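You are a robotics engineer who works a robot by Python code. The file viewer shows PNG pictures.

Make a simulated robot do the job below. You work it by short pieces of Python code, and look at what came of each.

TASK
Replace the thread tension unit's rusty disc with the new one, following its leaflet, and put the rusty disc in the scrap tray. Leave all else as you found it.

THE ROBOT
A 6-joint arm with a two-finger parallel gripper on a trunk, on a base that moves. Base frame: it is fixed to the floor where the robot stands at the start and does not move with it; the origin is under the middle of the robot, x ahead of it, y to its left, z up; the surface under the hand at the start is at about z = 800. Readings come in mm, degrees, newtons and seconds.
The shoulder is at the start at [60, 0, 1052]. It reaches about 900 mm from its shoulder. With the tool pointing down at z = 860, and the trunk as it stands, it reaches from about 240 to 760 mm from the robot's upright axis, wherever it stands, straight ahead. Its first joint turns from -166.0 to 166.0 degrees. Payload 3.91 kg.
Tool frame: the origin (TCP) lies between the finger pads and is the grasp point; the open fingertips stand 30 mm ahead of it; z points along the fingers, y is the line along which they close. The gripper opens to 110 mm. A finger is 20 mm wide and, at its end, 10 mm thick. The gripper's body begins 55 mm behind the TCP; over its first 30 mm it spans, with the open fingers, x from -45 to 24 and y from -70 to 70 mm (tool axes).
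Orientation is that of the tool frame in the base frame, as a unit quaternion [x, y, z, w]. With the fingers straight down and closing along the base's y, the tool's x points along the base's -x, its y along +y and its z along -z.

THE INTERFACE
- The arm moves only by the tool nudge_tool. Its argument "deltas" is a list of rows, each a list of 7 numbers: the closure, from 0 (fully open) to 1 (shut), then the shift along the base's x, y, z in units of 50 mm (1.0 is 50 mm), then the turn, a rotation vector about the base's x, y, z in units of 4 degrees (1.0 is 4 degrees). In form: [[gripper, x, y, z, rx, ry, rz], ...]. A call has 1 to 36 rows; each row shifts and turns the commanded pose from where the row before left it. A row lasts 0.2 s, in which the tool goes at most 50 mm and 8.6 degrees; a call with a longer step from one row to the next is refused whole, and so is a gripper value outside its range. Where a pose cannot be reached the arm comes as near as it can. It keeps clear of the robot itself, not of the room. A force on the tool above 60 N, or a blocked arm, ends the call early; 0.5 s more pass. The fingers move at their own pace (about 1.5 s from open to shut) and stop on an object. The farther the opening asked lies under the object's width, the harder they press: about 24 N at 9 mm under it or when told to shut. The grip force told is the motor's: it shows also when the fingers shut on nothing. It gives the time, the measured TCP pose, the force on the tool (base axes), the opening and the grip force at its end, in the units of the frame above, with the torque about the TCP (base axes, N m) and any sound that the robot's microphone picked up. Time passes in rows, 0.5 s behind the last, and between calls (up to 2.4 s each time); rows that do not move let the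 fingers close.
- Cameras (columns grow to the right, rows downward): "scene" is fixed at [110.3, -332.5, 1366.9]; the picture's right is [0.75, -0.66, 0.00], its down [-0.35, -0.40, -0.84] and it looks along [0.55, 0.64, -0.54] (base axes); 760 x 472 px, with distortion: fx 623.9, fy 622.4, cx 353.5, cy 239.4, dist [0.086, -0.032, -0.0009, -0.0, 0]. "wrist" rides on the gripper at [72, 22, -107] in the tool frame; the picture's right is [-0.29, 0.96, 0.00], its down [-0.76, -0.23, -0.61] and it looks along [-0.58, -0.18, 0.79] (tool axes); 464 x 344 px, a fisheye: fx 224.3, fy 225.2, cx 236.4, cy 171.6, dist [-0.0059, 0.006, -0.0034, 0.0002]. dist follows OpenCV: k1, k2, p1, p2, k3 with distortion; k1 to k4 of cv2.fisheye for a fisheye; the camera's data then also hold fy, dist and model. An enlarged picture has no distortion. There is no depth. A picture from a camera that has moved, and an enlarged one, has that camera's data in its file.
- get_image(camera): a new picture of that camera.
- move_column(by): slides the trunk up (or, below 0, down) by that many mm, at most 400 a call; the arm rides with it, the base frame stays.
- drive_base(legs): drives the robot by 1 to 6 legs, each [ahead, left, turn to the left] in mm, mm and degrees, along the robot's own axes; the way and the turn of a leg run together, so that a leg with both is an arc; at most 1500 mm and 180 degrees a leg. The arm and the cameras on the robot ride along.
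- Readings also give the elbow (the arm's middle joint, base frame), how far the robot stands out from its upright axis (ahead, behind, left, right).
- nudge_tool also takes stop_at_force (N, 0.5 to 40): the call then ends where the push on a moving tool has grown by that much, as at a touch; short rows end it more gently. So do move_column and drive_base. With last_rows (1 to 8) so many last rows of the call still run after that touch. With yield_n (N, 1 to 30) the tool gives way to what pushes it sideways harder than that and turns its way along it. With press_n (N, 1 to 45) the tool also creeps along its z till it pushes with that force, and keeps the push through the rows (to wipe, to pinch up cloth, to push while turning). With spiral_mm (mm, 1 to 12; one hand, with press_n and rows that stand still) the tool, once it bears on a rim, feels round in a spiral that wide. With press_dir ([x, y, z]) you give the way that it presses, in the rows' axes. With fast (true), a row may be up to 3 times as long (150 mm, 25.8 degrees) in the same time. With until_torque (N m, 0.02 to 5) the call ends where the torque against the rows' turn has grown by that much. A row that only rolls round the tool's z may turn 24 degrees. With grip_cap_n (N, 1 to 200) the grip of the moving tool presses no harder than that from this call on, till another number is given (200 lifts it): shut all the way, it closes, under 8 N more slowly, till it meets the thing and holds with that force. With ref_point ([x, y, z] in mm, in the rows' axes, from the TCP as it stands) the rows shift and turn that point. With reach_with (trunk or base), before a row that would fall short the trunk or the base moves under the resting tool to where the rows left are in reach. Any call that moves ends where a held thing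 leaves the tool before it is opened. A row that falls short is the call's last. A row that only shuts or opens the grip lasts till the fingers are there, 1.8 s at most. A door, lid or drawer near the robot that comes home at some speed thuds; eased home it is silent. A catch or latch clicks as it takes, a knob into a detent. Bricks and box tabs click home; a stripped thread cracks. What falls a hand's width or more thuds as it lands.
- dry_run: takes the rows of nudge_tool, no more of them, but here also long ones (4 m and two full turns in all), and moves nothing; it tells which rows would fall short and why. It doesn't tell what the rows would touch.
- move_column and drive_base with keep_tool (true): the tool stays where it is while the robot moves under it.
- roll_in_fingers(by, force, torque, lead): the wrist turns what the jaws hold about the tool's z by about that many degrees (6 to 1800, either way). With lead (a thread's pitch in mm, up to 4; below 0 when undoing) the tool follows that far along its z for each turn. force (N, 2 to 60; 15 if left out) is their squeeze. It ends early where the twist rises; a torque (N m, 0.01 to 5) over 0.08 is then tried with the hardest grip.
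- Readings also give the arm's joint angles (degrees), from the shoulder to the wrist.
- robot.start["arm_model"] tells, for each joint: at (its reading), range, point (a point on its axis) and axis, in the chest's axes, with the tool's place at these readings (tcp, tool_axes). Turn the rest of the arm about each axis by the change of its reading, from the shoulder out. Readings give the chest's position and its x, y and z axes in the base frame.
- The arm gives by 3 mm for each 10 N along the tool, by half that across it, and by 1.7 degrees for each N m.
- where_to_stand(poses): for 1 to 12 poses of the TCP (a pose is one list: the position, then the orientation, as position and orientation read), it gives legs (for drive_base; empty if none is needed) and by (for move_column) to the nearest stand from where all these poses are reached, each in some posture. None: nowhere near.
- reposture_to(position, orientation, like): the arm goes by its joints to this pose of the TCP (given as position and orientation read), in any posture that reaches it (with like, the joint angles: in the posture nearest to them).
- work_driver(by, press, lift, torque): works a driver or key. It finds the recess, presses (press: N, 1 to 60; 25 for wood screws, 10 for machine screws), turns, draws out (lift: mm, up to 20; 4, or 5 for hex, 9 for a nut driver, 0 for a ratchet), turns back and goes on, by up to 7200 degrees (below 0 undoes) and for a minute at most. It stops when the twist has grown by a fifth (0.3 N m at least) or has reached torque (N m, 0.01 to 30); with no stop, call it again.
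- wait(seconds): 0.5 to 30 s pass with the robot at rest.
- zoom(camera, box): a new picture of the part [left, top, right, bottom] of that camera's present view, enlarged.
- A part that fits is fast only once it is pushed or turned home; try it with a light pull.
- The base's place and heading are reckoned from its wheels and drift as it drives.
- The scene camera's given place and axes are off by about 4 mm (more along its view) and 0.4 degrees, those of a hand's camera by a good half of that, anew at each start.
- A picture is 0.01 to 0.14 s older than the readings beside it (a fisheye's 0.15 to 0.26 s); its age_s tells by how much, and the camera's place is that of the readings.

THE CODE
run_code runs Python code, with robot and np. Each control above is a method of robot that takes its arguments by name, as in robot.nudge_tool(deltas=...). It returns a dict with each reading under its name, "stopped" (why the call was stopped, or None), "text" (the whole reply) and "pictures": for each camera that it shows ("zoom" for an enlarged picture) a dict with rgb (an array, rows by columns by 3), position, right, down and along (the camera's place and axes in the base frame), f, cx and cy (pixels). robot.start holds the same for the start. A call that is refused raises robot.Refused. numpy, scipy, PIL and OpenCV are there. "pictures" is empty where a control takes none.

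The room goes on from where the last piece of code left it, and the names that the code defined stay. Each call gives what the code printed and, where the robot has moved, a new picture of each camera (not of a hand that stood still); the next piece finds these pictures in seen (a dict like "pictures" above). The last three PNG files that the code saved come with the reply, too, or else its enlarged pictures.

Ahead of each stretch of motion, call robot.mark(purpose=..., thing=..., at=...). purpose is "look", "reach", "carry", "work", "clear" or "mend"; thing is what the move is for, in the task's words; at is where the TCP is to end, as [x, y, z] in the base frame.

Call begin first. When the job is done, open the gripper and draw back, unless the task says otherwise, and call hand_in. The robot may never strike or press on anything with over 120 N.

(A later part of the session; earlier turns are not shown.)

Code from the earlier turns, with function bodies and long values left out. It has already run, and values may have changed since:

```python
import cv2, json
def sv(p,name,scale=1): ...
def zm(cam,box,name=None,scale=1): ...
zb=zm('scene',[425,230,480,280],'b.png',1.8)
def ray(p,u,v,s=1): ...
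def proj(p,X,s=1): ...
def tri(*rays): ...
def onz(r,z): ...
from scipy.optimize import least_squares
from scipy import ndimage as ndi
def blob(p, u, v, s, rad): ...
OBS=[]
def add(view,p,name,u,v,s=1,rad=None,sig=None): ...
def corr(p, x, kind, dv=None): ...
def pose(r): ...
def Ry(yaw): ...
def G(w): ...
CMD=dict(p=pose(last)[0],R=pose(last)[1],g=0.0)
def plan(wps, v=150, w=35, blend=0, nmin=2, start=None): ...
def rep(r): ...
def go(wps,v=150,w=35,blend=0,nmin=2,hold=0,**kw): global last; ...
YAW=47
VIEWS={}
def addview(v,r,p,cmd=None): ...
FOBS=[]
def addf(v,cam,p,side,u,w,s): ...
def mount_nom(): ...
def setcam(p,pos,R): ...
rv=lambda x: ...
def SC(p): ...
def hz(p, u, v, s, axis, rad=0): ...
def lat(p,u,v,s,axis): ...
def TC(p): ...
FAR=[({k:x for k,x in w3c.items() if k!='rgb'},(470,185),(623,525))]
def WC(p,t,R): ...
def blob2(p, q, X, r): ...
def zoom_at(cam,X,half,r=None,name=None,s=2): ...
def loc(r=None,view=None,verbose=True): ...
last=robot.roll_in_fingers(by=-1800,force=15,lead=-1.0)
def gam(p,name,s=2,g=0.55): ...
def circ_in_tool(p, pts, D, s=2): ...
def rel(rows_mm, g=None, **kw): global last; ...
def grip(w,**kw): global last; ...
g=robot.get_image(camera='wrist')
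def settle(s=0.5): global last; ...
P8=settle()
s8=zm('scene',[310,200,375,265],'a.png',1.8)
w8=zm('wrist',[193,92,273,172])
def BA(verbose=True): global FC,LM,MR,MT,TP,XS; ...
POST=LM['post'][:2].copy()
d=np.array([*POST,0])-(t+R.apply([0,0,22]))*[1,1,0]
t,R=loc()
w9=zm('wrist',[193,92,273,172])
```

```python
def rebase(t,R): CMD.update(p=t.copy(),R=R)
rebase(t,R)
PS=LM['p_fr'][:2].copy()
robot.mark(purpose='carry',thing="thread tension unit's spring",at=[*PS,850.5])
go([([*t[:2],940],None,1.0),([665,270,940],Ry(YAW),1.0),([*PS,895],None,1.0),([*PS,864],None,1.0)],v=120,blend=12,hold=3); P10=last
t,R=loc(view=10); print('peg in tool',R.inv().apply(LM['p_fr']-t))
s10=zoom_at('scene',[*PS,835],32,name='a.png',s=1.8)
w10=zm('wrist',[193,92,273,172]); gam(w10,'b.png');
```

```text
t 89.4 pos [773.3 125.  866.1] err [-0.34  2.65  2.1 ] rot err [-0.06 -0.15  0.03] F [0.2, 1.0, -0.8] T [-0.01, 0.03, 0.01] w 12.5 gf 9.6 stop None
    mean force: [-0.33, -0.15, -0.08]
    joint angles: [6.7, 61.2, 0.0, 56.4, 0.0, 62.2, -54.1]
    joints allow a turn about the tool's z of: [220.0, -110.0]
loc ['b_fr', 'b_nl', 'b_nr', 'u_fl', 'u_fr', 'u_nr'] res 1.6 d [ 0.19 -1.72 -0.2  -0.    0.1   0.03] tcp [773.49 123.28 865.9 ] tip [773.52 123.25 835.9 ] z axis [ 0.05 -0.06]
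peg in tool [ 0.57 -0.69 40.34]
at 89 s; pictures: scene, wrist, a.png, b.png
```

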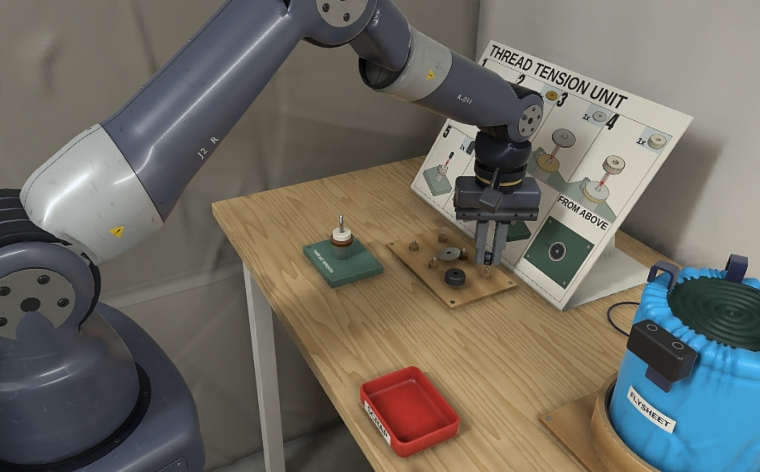

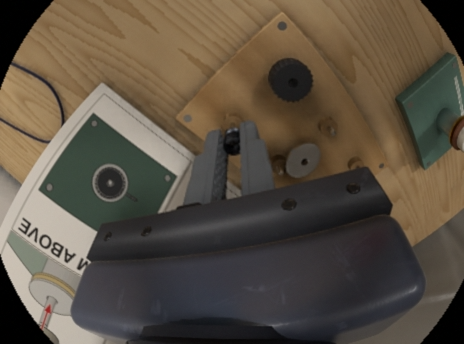

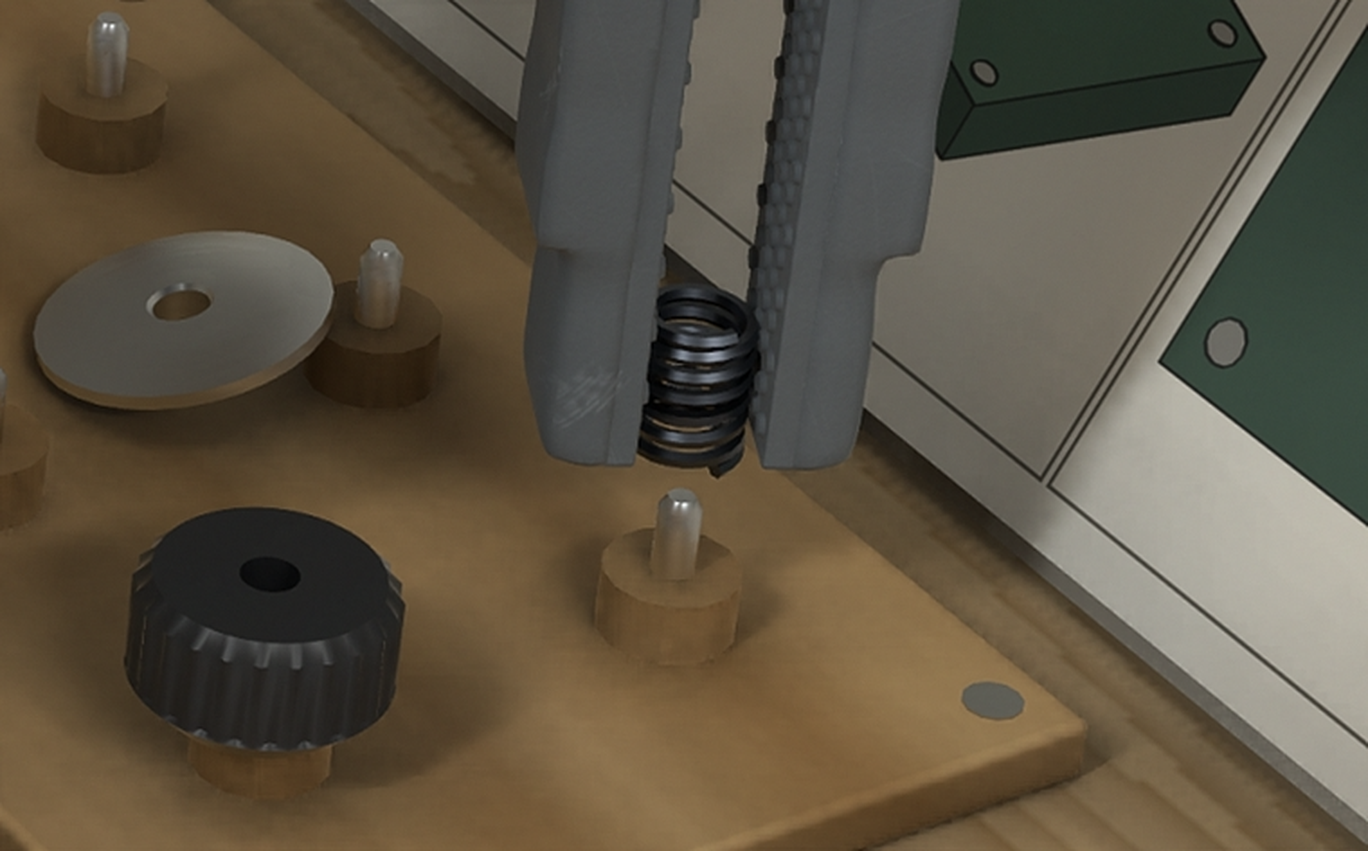

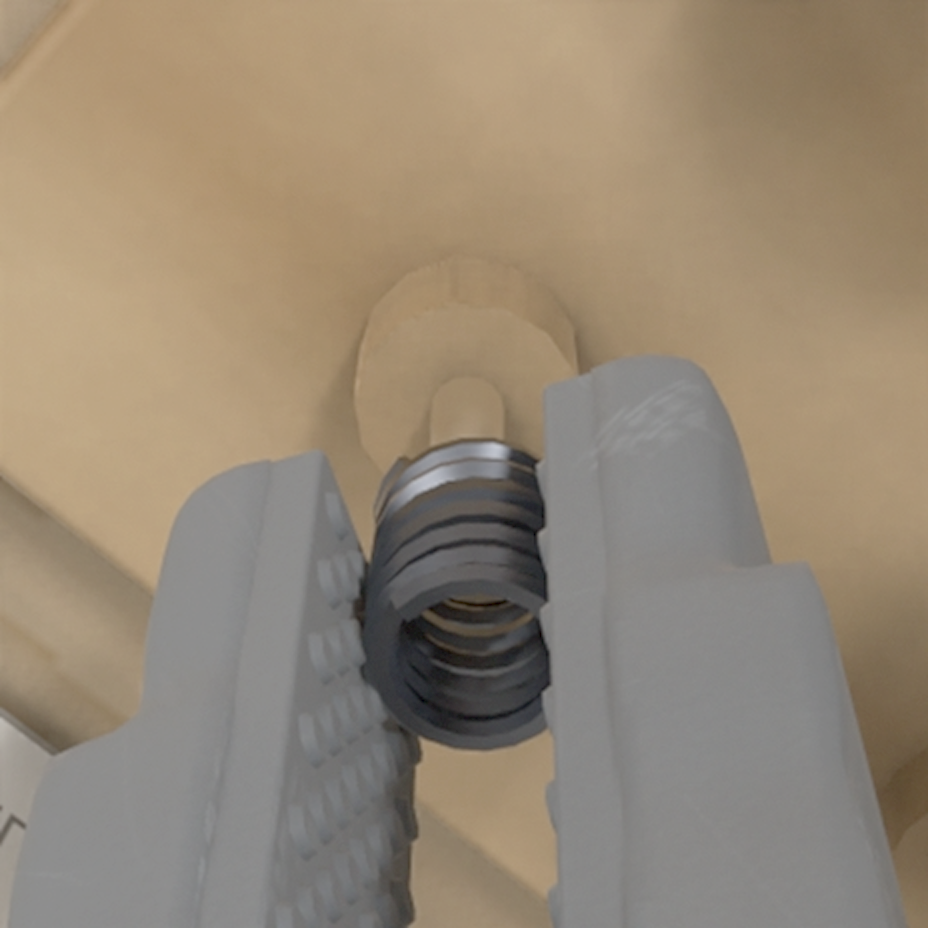

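```python
w10d=zoom_at('wrist',LM['disc'],28,name='c.png')
addf(10,'S',s10,1,633,465,1.8); addf(10,'S',s10,-1,763,467,1.8); addf(10,'W',w10,1,543,386,2); addf(10,'W',w10,-1,322,451,2)
BA(False); t,R=TP[10]; POST=LM['post'][:2].copy()
d=LM['p_fr']-(t+R.apply([0.1,0,34.3])); print('to peg tip',d)
rel([[d[0]*.6,d[1]*.6,-1.5],[d[0]*.4,d[1]*.4,-3],[0,0,-3],[0,0,-3],[0,0,-2.5],[0,0,-1.5],[0,0,-0.8],[0,0,-0.7]],stop_at_force=3)
settle(); t,R=loc()
s11=zoom_at('scene',[*PS,835],32,name='a.png',s=1.8)
```

```text
cost 108 218 XS [ 2.91 -1.36  4.31  0.07 -0.13 -0.11] MT [  73.9    23.74 -109.94] FC [ 9.73  0.9  30.  ]
to peg tip [ 0.13 -0.78 -6.15]
t 91.4 pos [774.  122.5 849.6] err [0.22 0.93 1.6 ] rot err [-0.06 -0.15  0.03] F [0.1, 0.5, 1.3] T [0.02, 0.01, 0.04] w 12.5 gf 9.6 stop None
    joint angles: [6.9, 62.7, 0.0, 56.5, 0.0, 60.7, -54.3]
    joints allow a turn about the tool's z of: [220.0, -110.0]
t 91.9 pos [774.2 122.2 849.6] err [0.42 0.63 1.6 ] rot err [0.   0.   0.03] F [0.2, 0.7, 2.5] T [-0.01, 0.02, 0.0] w 12.5 gf 9.4 stop None
    mean force: [-0.23, 0.2, 2.01]
    joint angles: [6.9, 62.8, 0.0, 56.4, 0.0, 60.7, -54.4]
loc ['b_fr', 'b_nl', 'b_nr', 'u_fl', 'u_fr'] res 0.4 d [-0.05 -0.51  0.36 -0.06  0.02  0.02] tcp [774.15 121.69 849.96] tip [774.13 121.66 819.96] z axis [-0.02 -0.06]
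at 92 s; pictures: scene, wrist, c.png, a.png
```

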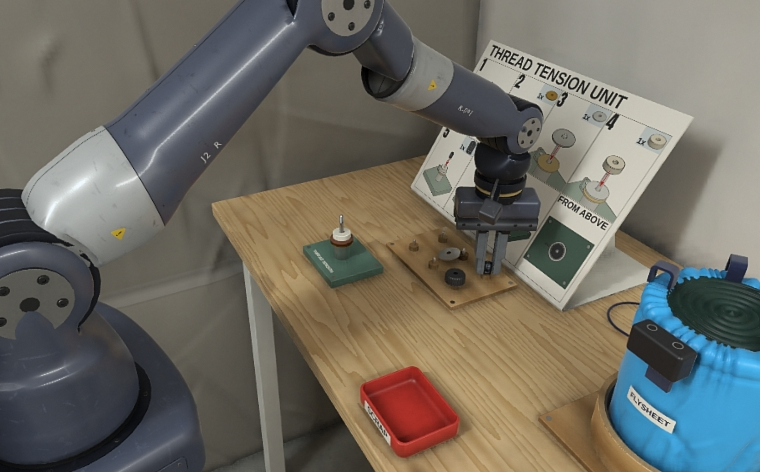

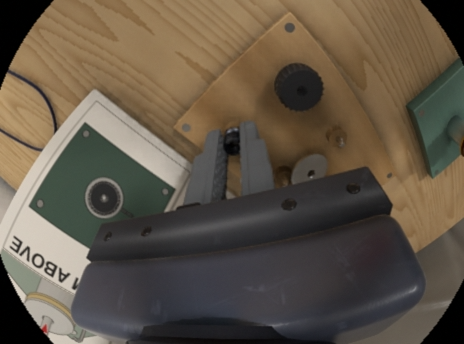

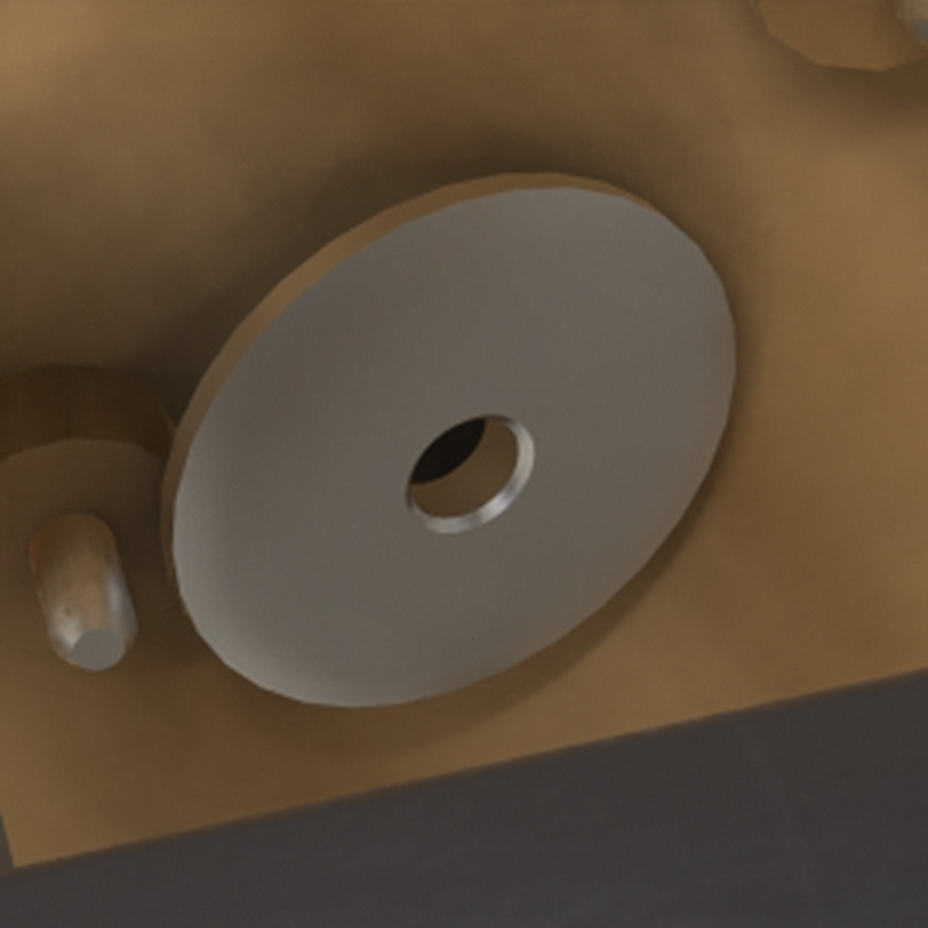

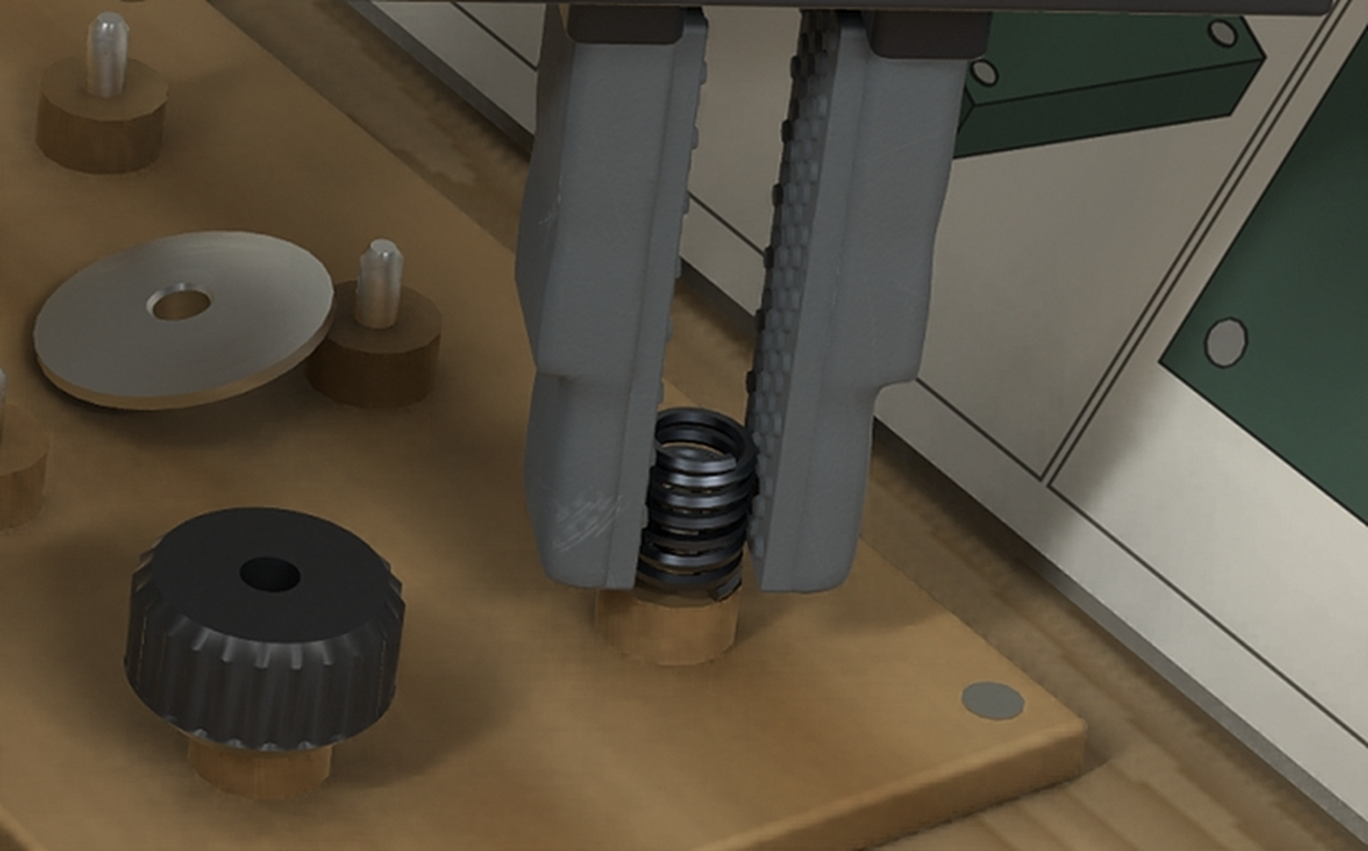

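```python
SPRING_PARK=CMD['p'].copy()
robot.mark(purpose='clear',thing="thread tension unit's spring",at=[*PS,890])
grip(24)
robot.mark(purpose='reach',thing="thread tension unit's spacer",at=[*POST,882])
go([([*SPRING_PARK[:2],888],None,G(24)),([680,250,932],None,G(38)),([*POST,932],None,G(38)),([*POST,882.3],None,G(38))],v=130,blend=12,hold=3); P12=last
t,R=loc(view=12); print('post in tool',R.inv().apply([*POST,854]-t),POST)
s12=zm('scene',[310,200,375,265],'a.png',1.8)
w12=zm('wrist',[193,92,273,172]); gam(w12,'b.png');
```

```text
t 92.5 pos [772.3 121.8 849.1] err [-1.48  0.23  1.1 ] rot err [0.   0.   0.03] F [0.1, 0.4, -0.4] T [0.01, -0.02, -0.04] w 23.5 gf 0.1 stop None
    mean force: [-0.1, 0.5, 0.72]
    joint angles: [6.9, 62.8, 0.0, 56.6, -0.1, 60.6, -54.3]
    joints allow a turn about the tool's z of: [220.0, -110.0]
t 96.2 pos [641.7 303.  882.4] err [ 1.4  -0.07  0.1 ] rot err [0.12 0.3  0.03] F [-0.7, 0.1, -0.3] T [0.0, -0.01, -0.03] w 35.8 gf 0.0 stop None
    mean force: [0.14, 0.13, -0.13]
    joint angles: [-13.6, 44.4, 0.0, 87.1, 0.2, 48.7, -34.0]
    joints allow a turn about the tool's z of: [200.0, -140.0]
loc ['b_fr', 'b_nr', 'u_fr', 'u_nl', 'u_nr'] res 0.4 d [-0.7  -0.07  0.39 -0.08 -0.03  0.04] tcp [641.   302.93 882.79] tip [640.85 302.95 852.79] z axis [-0.27  0.04]
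post in tool [ 0.29  0.49 28.79] [640.3  303.07]
at 96 s; pictures: scene, wrist, a.png, b.png
```

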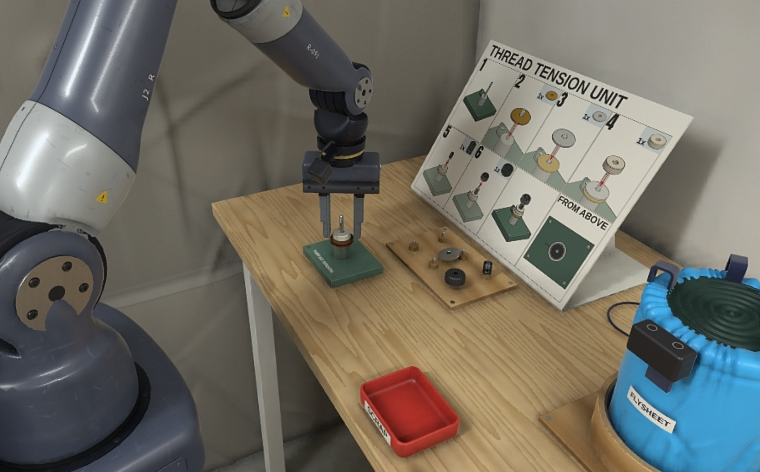

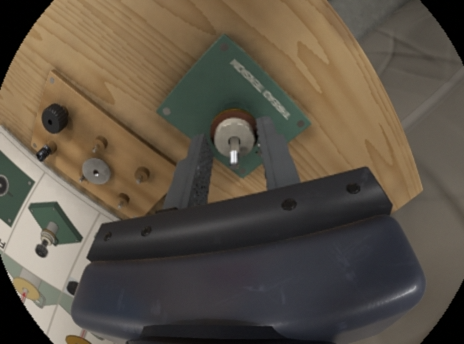

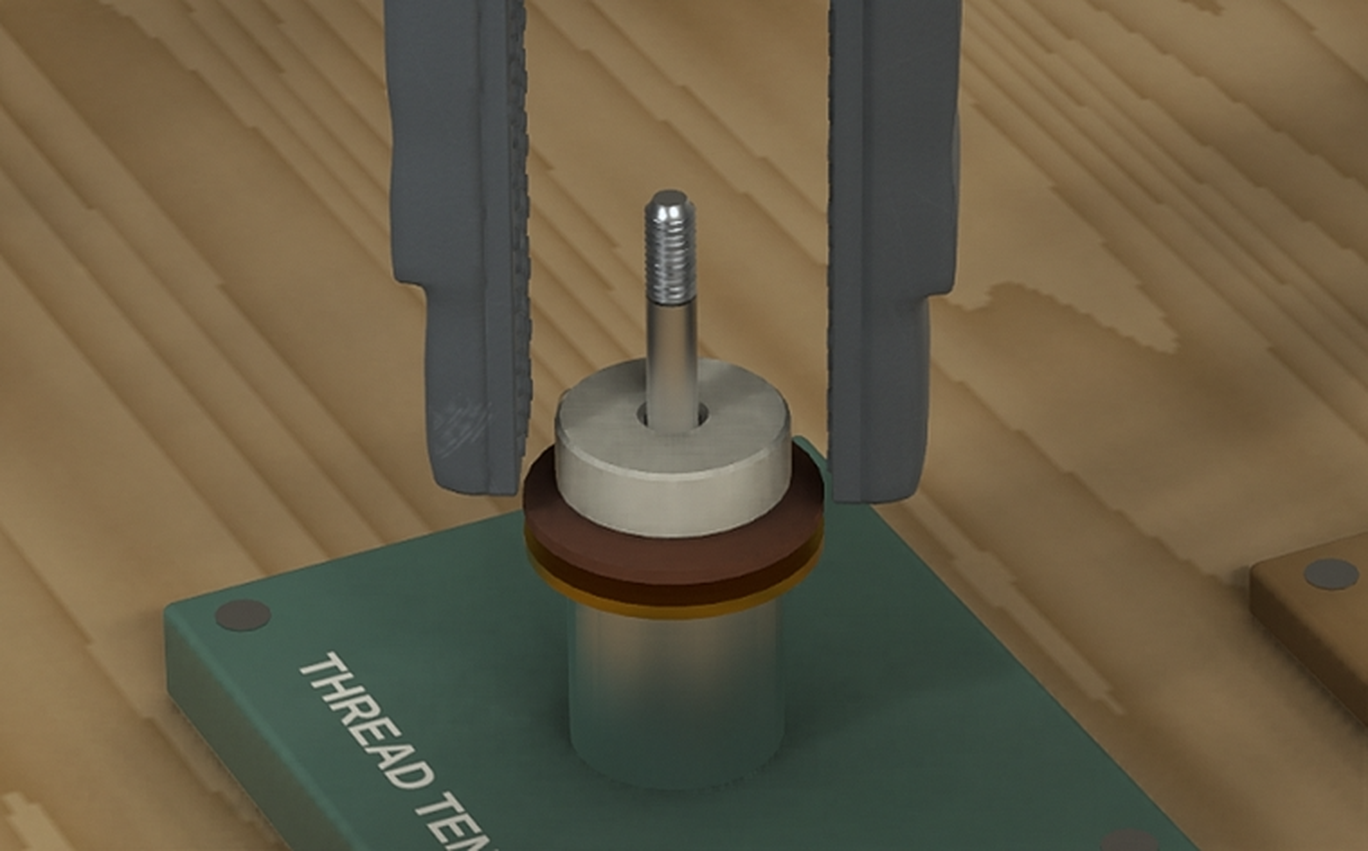

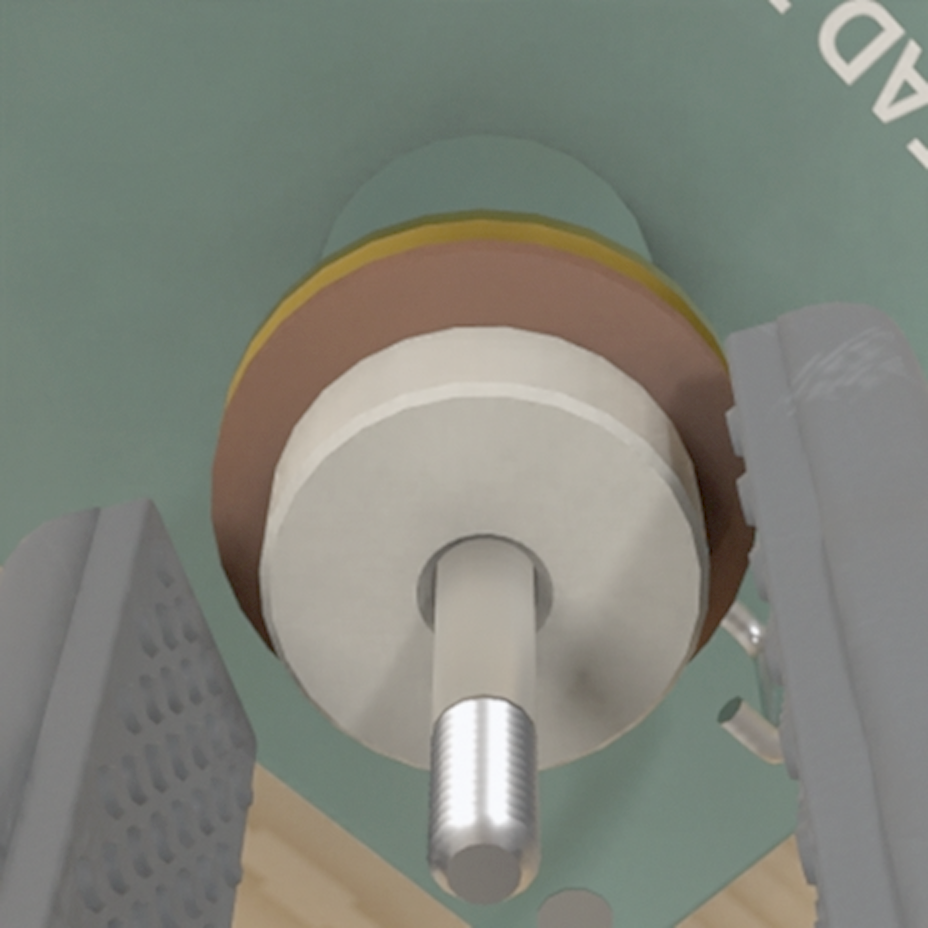

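```python
addf(12,'S',s12,1,517,494,1.8); addf(12,'S',s12,-1,834,501,1.8); addf(12,'W',w12,1,725,336,2); addf(12,'W',w12,-1,149,499,2); add(12,w12,'post',483,874,2)
rel([[-0.5,0.1,-1.5]],g=G(32))
grip(0,grip_cap_n=10); settle()
t,R=loc(); T13=(t,R); SPACER_PICK=CMD['p'].copy(); print('post in tool',R.inv().apply([*POST,849.7]-t))
w13=zm('wrist',[193,92,273,172]); gam(w13,'c.png');
assert 26<last['gripper_width']<29
PW=LM['p_nl'][:2].copy()
robot.mark(purpose='carry',thing="thread tension unit's spacer",at=[*PW,847.5])
go([([*SPACER_PICK[:2],936],None,1.0),([*(SPACER_PICK[:2]+[30,-15]),936],None,1.0),([*PW,890],None,1.0),([*PW,860.5],None,1.0)],v=90,blend=10,hold=3); P14=last
t,R=loc(view=14); print('peg in tool',R.inv().apply(LM['p_nl']-t))
s14=zoom_at('scene',[*PW,835],32,name='a.png',s=1.8)
w14=zm('wrist',[193,92,273,172]); gam(w14,'b.png');
```

```text
t 96.8 pos [641.  303.3 882.5] err [1.2  0.13 1.7 ] rot err [0.12 0.3  0.03] F [0.3, -0.2, 0.1] T [0.01, -0.01, 0.01] w 31.5 gf 0.0 stop None
    joint angles: [-13.7, 44.4, 0.0, 87.2, 0.1, 48.6, -33.8]
    joints allow a turn about the tool's z of: [200.0, -140.0]
t 97.9 pos [640.6 304.9 880.7] err [ 0.8   1.73 -0.1 ] rot err [0.16 0.2  0.13] F [-0.3, 0.7, 0.9] T [0.03, -0.03, -0.02] w 26.6 gf 9.3 stop None
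    mean force: [0.21, -0.22, 0.09]
    joint angles: [-13.7, 44.5, 0.0, 87.3, 0.2, 48.3, -33.9]
    joints allow a turn about the tool's z of: [200.0, -140.0]
t 98.4 pos [640.7 304.8 881. ] err [0.9  1.63 0.2 ] rot err [0.12 0.3  0.13] F [-0.1, -0.5, -0.5] T [0.0, 0.01, -0.04] w 26.6 gf 9.1 stop None
    mean force: [0.06, 0.06, 0.25]
    joint angles: [-13.7, 44.5, 0.0, 87.2, 0.3, 48.4, -33.9]
loc ['b_fr', 'b_nl', 'b_nr', 'u_fl', 'u_fr', 'u_nl', 'u_nr'] res 0.8 d [ 0.09 -0.83  0.71  0.01 -0.02 -0.05] tcp [640.79 303.97 881.71] tip [640.64 304.04 851.71] z axis [-0.29  0.12]
post in tool [ 0.93 -0.43 32.01]
t 102.1 pos [749.4 249.6 861.2] err [1.74 0.8  0.7 ] rot err [0.12 0.3  0.13] F [0.0, 0.0, 0.0] T [-0.01, 0.0, 0.05] w 26.8 gf 8.9 stop None
    mean force: [-0.26, -0.2, -0.1]
    joint angles: [-5.7, 58.1, 0.0, 63.8, 0.2, 58.3, -41.8]
    joints allow a turn about the tool's z of: [210.0, -130.0]
loc ['b_fr', 'b_nl', 'u_fl', 'u_fr'] res 0.6 d [ 0.11  0.05  0.66  0.02 -0.02 -0.05] tcp [749.51 249.65 861.86] tip [749.36 249.72 831.86] z axis [-0.28  0.14]
peg in tool [ 1.82  0.58 36.28]
at 102 s; pictures: scene, wrist, c.png, a.png, b.png
```

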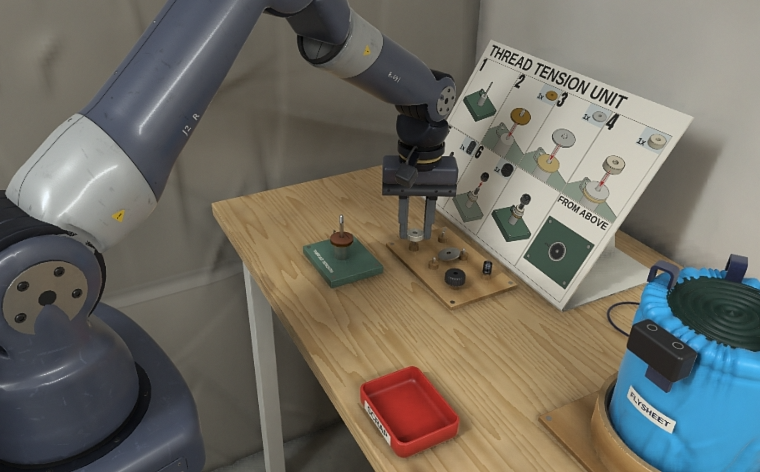

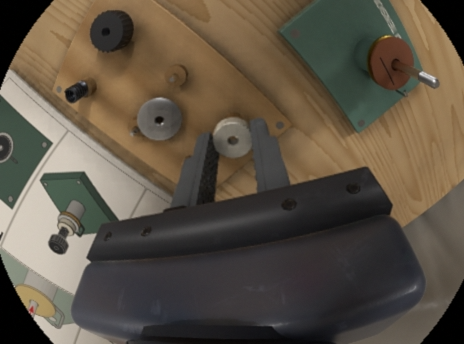

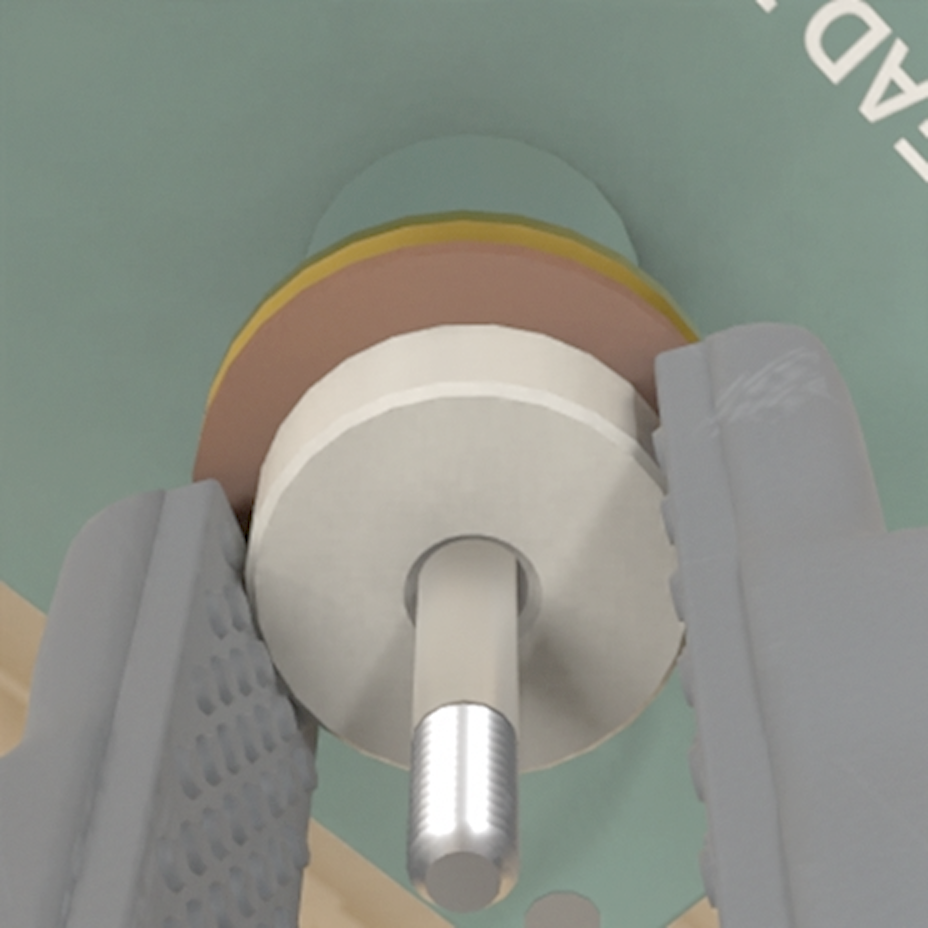

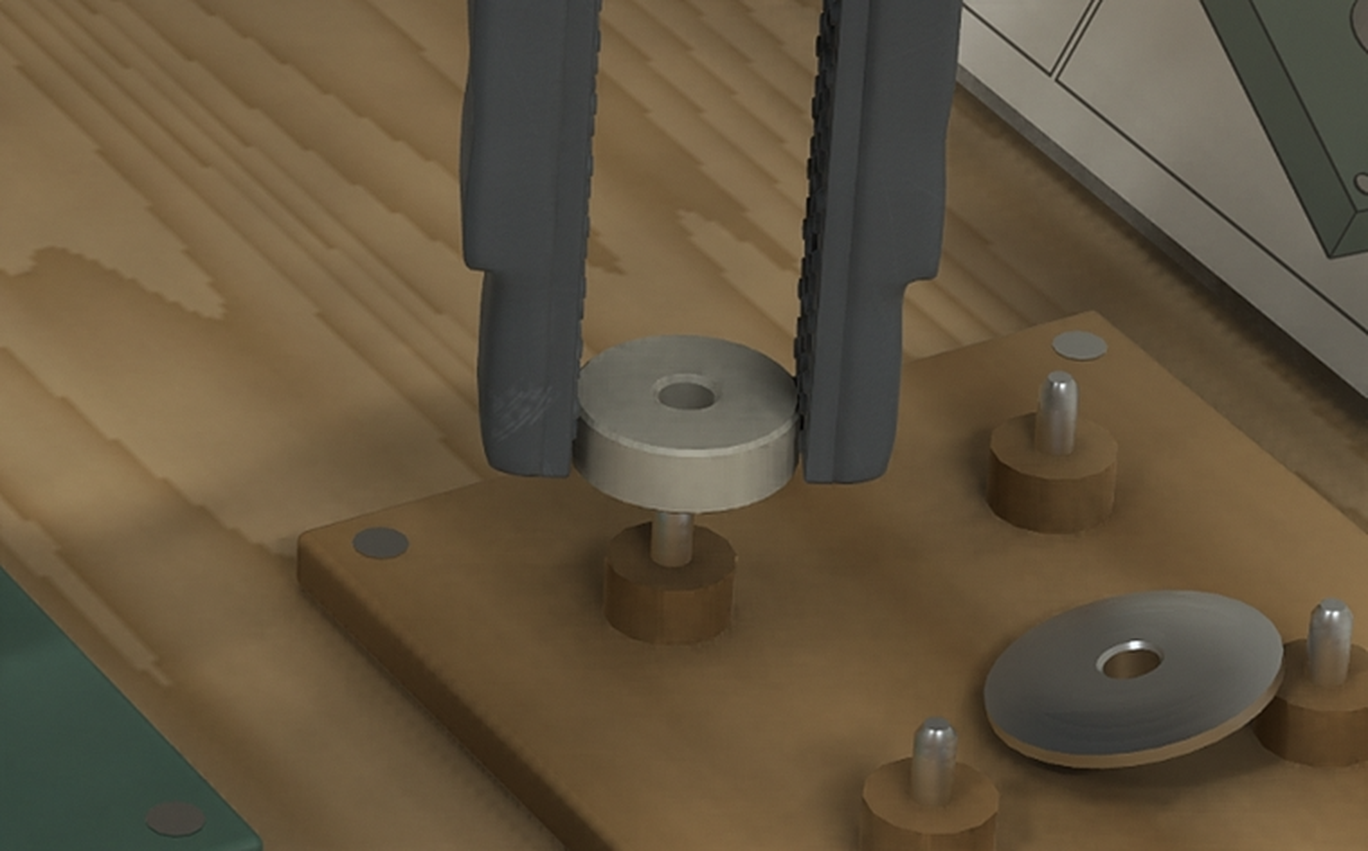

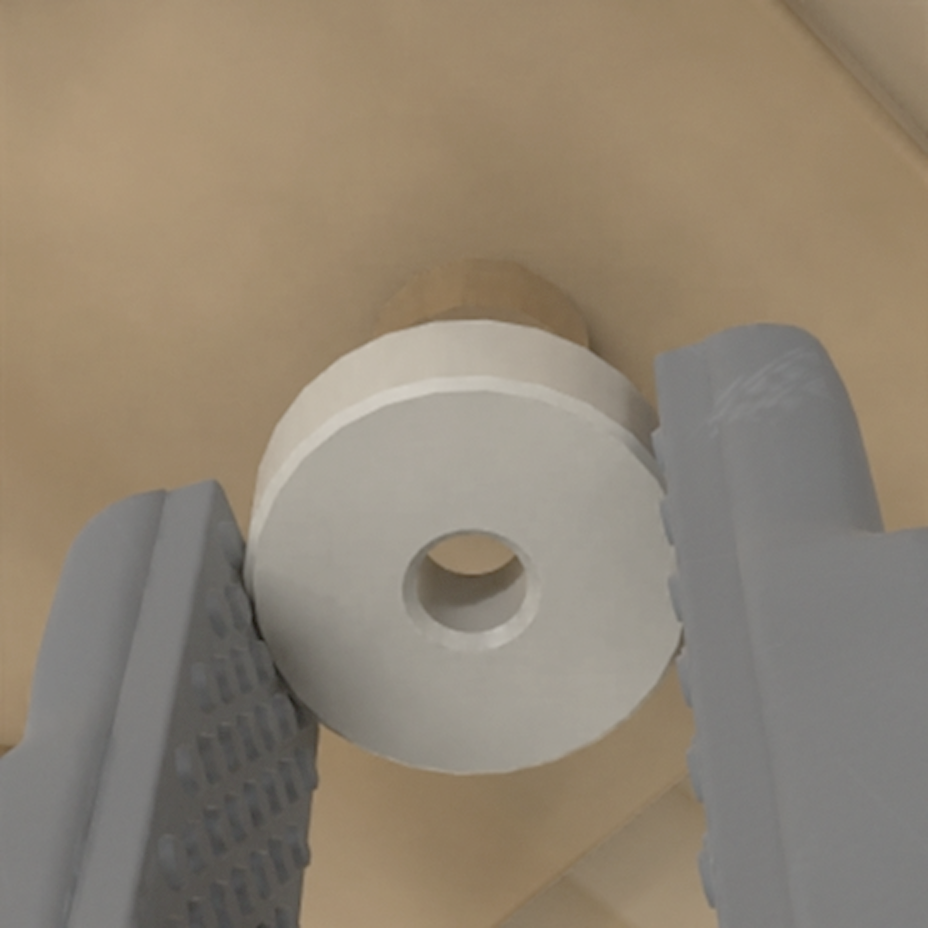

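```python
addf(14,'S',s14,1,569,476,1.8); addf(14,'S',s14,-1,806,482,1.8); addf(14,'W',w14,1,656,357,2); addf(14,'W',w14,-1,216,480,2)
BA(False); t,R=TP[14]; POST=LM['post'][:2].copy()
X,e=tri(ray(SC(s14),686,392,1.8),ray(WC(w14,t,R),472,590,2)); print('spacer top',X,e,'in tool',R.inv().apply(X-t),'shift',LM['p_nl']-X)
w14r=zoom_at('wrist',[*POST,855],42,name='a.png')
s14r=zm('scene',[310,200,375,265],'b.png',1.8)
w14d=zoom_at('wrist',LM['disc'],32,name='c.png')
```

```text
cost 131 266 XS [ 2.14 -1.31  4.21  0.07 -0.08 -0.08] MT [  73.92   23.87 -109.99] FC [ 9.74  0.9  30.  ]
spacer top [748.58 248.69 838.64] [0.03, 0.03] in tool [ 1.27  0.03 23.09] shift [ -0.88   0.04 -13.13]
at 102 s; pictures: a.png, b.png, c.png
```

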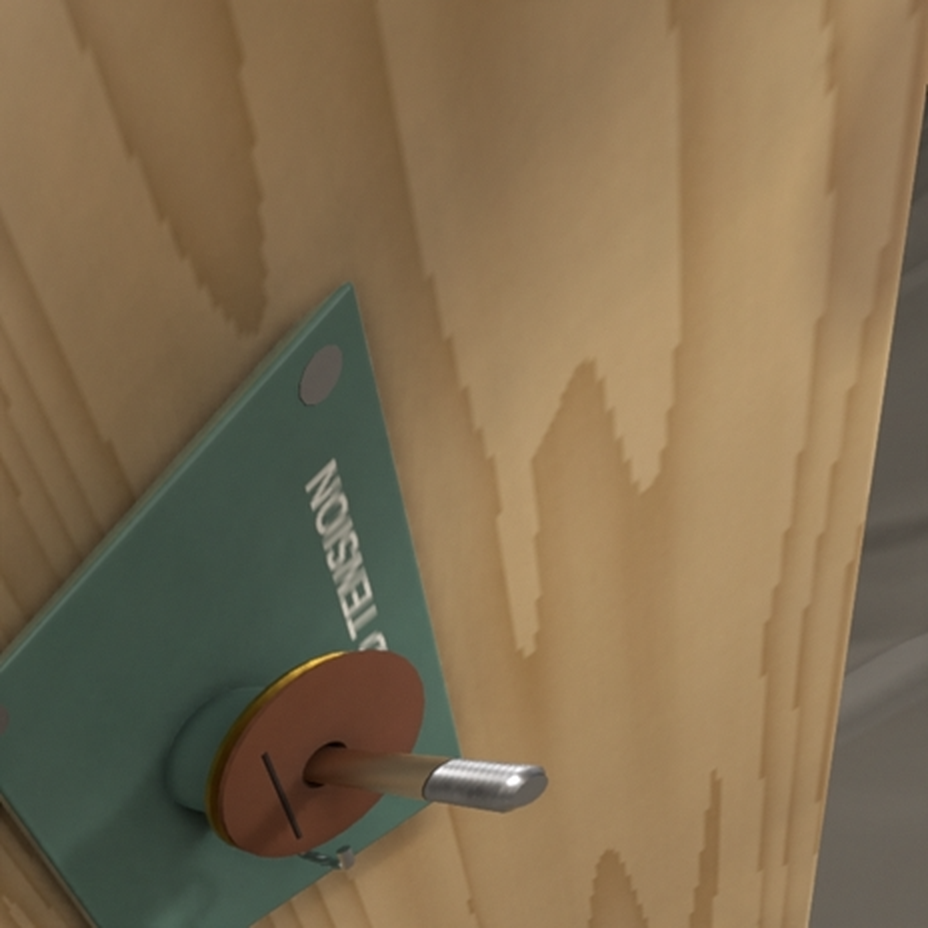

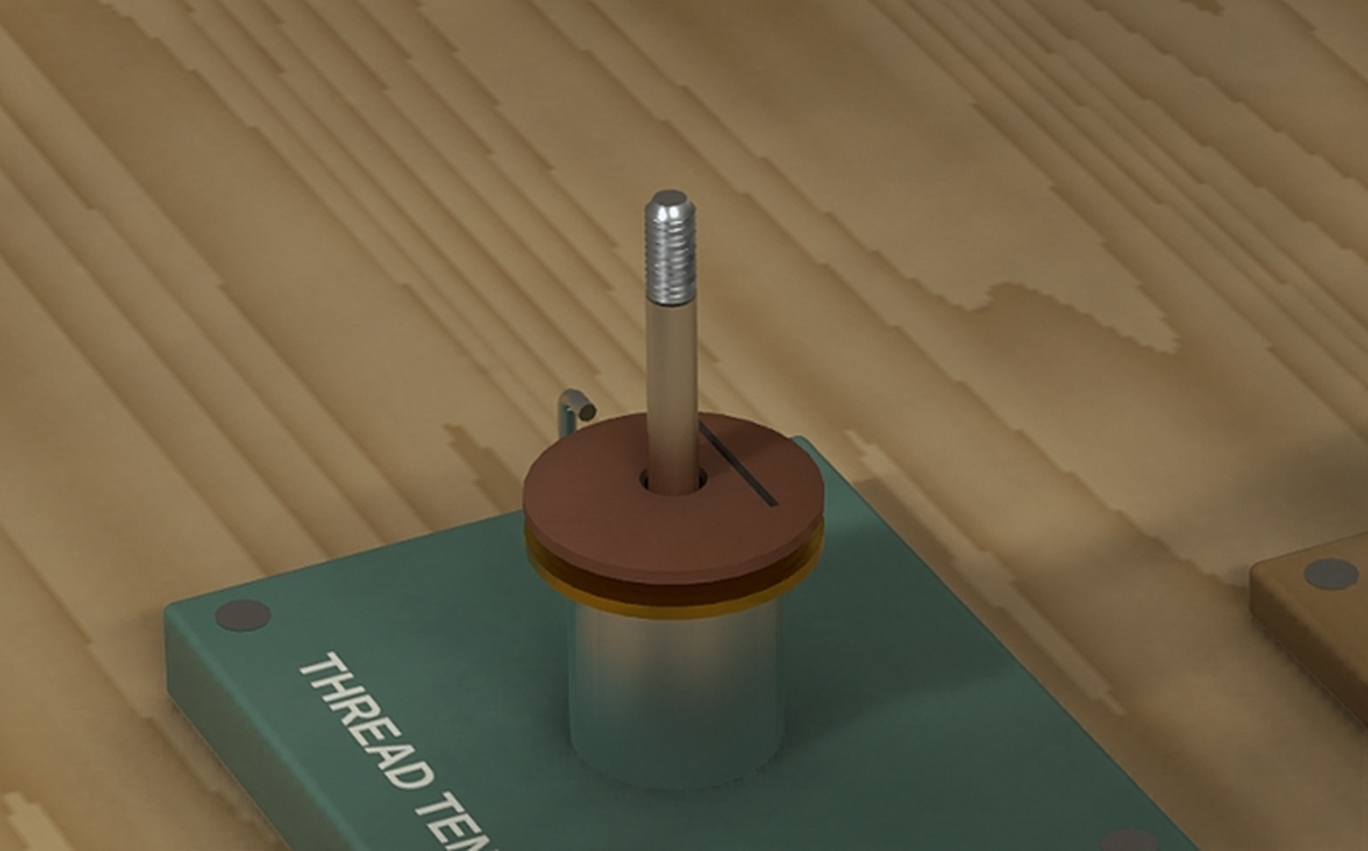

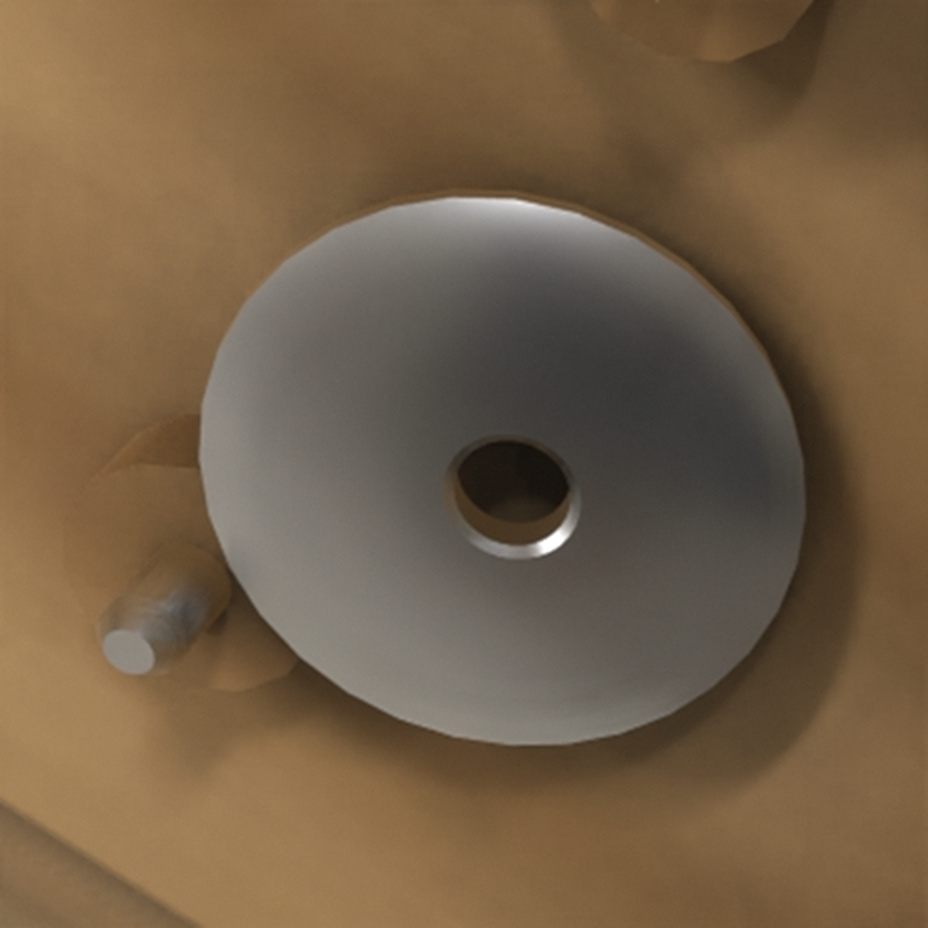

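```python
rel([[-0.5,0,-1.2],[-0.35,0,-2.5],[0,0,-3],[0,0,-2.5],[0,0,-2],[0,0,-1.2],[0,0,-0.8],[0,0,-0.7]],stop_at_force=3)
settle(); t,R=loc(); SPACER_PARK=CMD['p'].copy()
s15=zoom_at('scene',[*PW,835],32,name='a.png',s=1.8)
def edge_pts(p,q,c,nrm,r,span=1.0,N=72):
    # strongest colour edge near a projected circle
    a=np.cross(nrm,[0,1,0]);a/=np.linalg.norm(a);b=np.cross(nrm,a); im=p['rgb'].astype('float32'); out=[]
    ch=(im[...,0]-im[...,2])/(im.sum(2)+10)
    rr=np.linspace(r-span,r+span,41)
    for th in np.linspace(0,2*np.pi,N,endpoint=False):
        uv=proj(q,c+np.outer(rr,a*np.cos(th)+b*np.sin(th))).astype('float32')
        v=cv2.remap(ch,uv[:,0][None],uv[:,1][None],cv2.INTER_LINEAR)[0]; g=ndi.gaussian_filter1d(v,2,order=1); i=np.argmax(g)
        if 1<i<39 and v[-1]-v[0]>0.05: out.append(uv[i])
    return np.array(out)
def fit_circle(sets,x0,r=None):
    def f(x):
        n=np.array([x[3],x[4],1]);n/=np.linalg.norm(n); res=[]
        for q,pts in sets:
            for u,v in pts:
                o,d=ray(q,u,v); X=o+d*((x[:3]-o)@n)/(d@n); res.append(np.linalg.norm(X-x[:3])-(r or x[5]))
        return np.array(res+[1e-3*(x[5]-18)])
    s=least_squares(f,x0,loss='soft_l1',f_scale=0.15); n=np.array([s.x[3],s.x[4],1]);n/=np.linalg.norm(n)
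    return s.x,n,np.median(np.abs(s.fun))
us=lambda pts,s:(np.array(pts,float)+.5)/s-.5
pics=[(zb,SC(zb)),(w10d,WC(w10d,*TP[10])),(w14d,WC(w14d,*TP[14]))]
sets=[(pics[0][1],us([(434,425),(816,375),(670,295),(580,507)],1.8)),(pics[1][1],us([(173,540),(736,350),(550,188),(360,707)],2)),(pics[2][1],us([(200,450),(805,495),(490,198),(525,745)],2))]
x,n,e=fit_circle(sets,[771,195,815,-0.1,0.1,18]); print(x,n,e)
sets=[(q,edge_pts(p,q,x[:3],n,x[5])) for p,q in pics]
x,n,e=fit_circle(sets,x); print([len(s[1]) for s in sets],x,n,e,'tilt',np.degrees(np.arccos(n[2])),'az',np.degrees(np.arctan2(n[1],n[0])))
DC,DNRM=x[:3]-0.9*n,n
H,e=tri(ray(pics[0][1],621,384,1.8),ray(pics[1][1],470,473,2),ray(pics[2][1],513,496,2)); print('hole',H,e,(H-DC)@n,H-DC-n*((H-DC)@n))
print({k:LM[k] for k in LM if k[0] in 'pb'})
gam(w14d,'b.png',2,0.45); gam(zb,'c.png',1.8,0.45);
```

```text
t 104.1 pos [747.8 250.2 847.5] err [0.99 1.4  0.9 ] rot err [0.12 0.3  0.13] F [1.2, -0.5, 0.9] T [0.02, -0.02, -0.03] w 26.8 gf 8.9 stop None
    joint angles: [-5.8, 59.4, 0.0, 64.2, 0.2, 56.7, -41.8]
    joints allow a turn about the tool's z of: [210.0, -130.0]
t 104.6 pos [747.9 250.2 847.6] err [1.09 1.4  1.  ] rot err [0.12 0.3  0.13] F [0.0, 0.1, 0.5] T [-0.03, -0.01, -0.02] w 26.8 gf 9.0 stop None
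    mean force: [0.13, 0.12, 0.07]
    joint angles: [-5.8, 59.4, 0.0, 64.2, 0.2, 56.7, -41.8]
loc ['b_fr', 'b_nl', 'u_fl', 'u_fr'] res 0.8 d [ 0.41 -0.51 -0.19  0.01 -0.02 -0.06] tcp [748.31 249.69 847.41] tip [748.16 249.75 817.41] z axis [-0.28  0.12]
[771.55 194.76 815.21  -0.16   0.2   17.97] [-0.15  0.2   0.97] 0.06969059834359825
[72, 72, 72] [771.54 194.74 815.25  -0.16   0.21  18.04] [-0.15  0.21  0.97] 0.05899229936121131 tilt 14.834164965942023 az 126.54185835058955
hole [771.18 195.03 816.91] [0.04, 0.01, 0.03] 2.628037155020829 [-0.1  -0.06 -0.  ]
{'b_fl': array([832.68, 257.57, 807.79]), 'b_fr': array([790.18,  88.61, 807.76]), 'b_nl': array([731.41, 282.66, 807.8 ]), 'b_nr': array([689.23, 113.81, 807.76]), 'p_fl': array([801.94, 235.15, 825.5 ]), 'p_fm': array([787.66, 178.87, 825.5 ]), 'p_fr': array([773.67, 122.62, 825.51]), 'p_nl': array([747.7 , 248.73, 825.51]), 'p_nm': array([733.47, 192.45, 825.51]), 'p_nr': array([719.32, 136.11, 825.51]), 'post': array([640.44, 303.14, 888.17])}
at 105 s; pictures: scene, wrist, a.png, b.png, c.png
```

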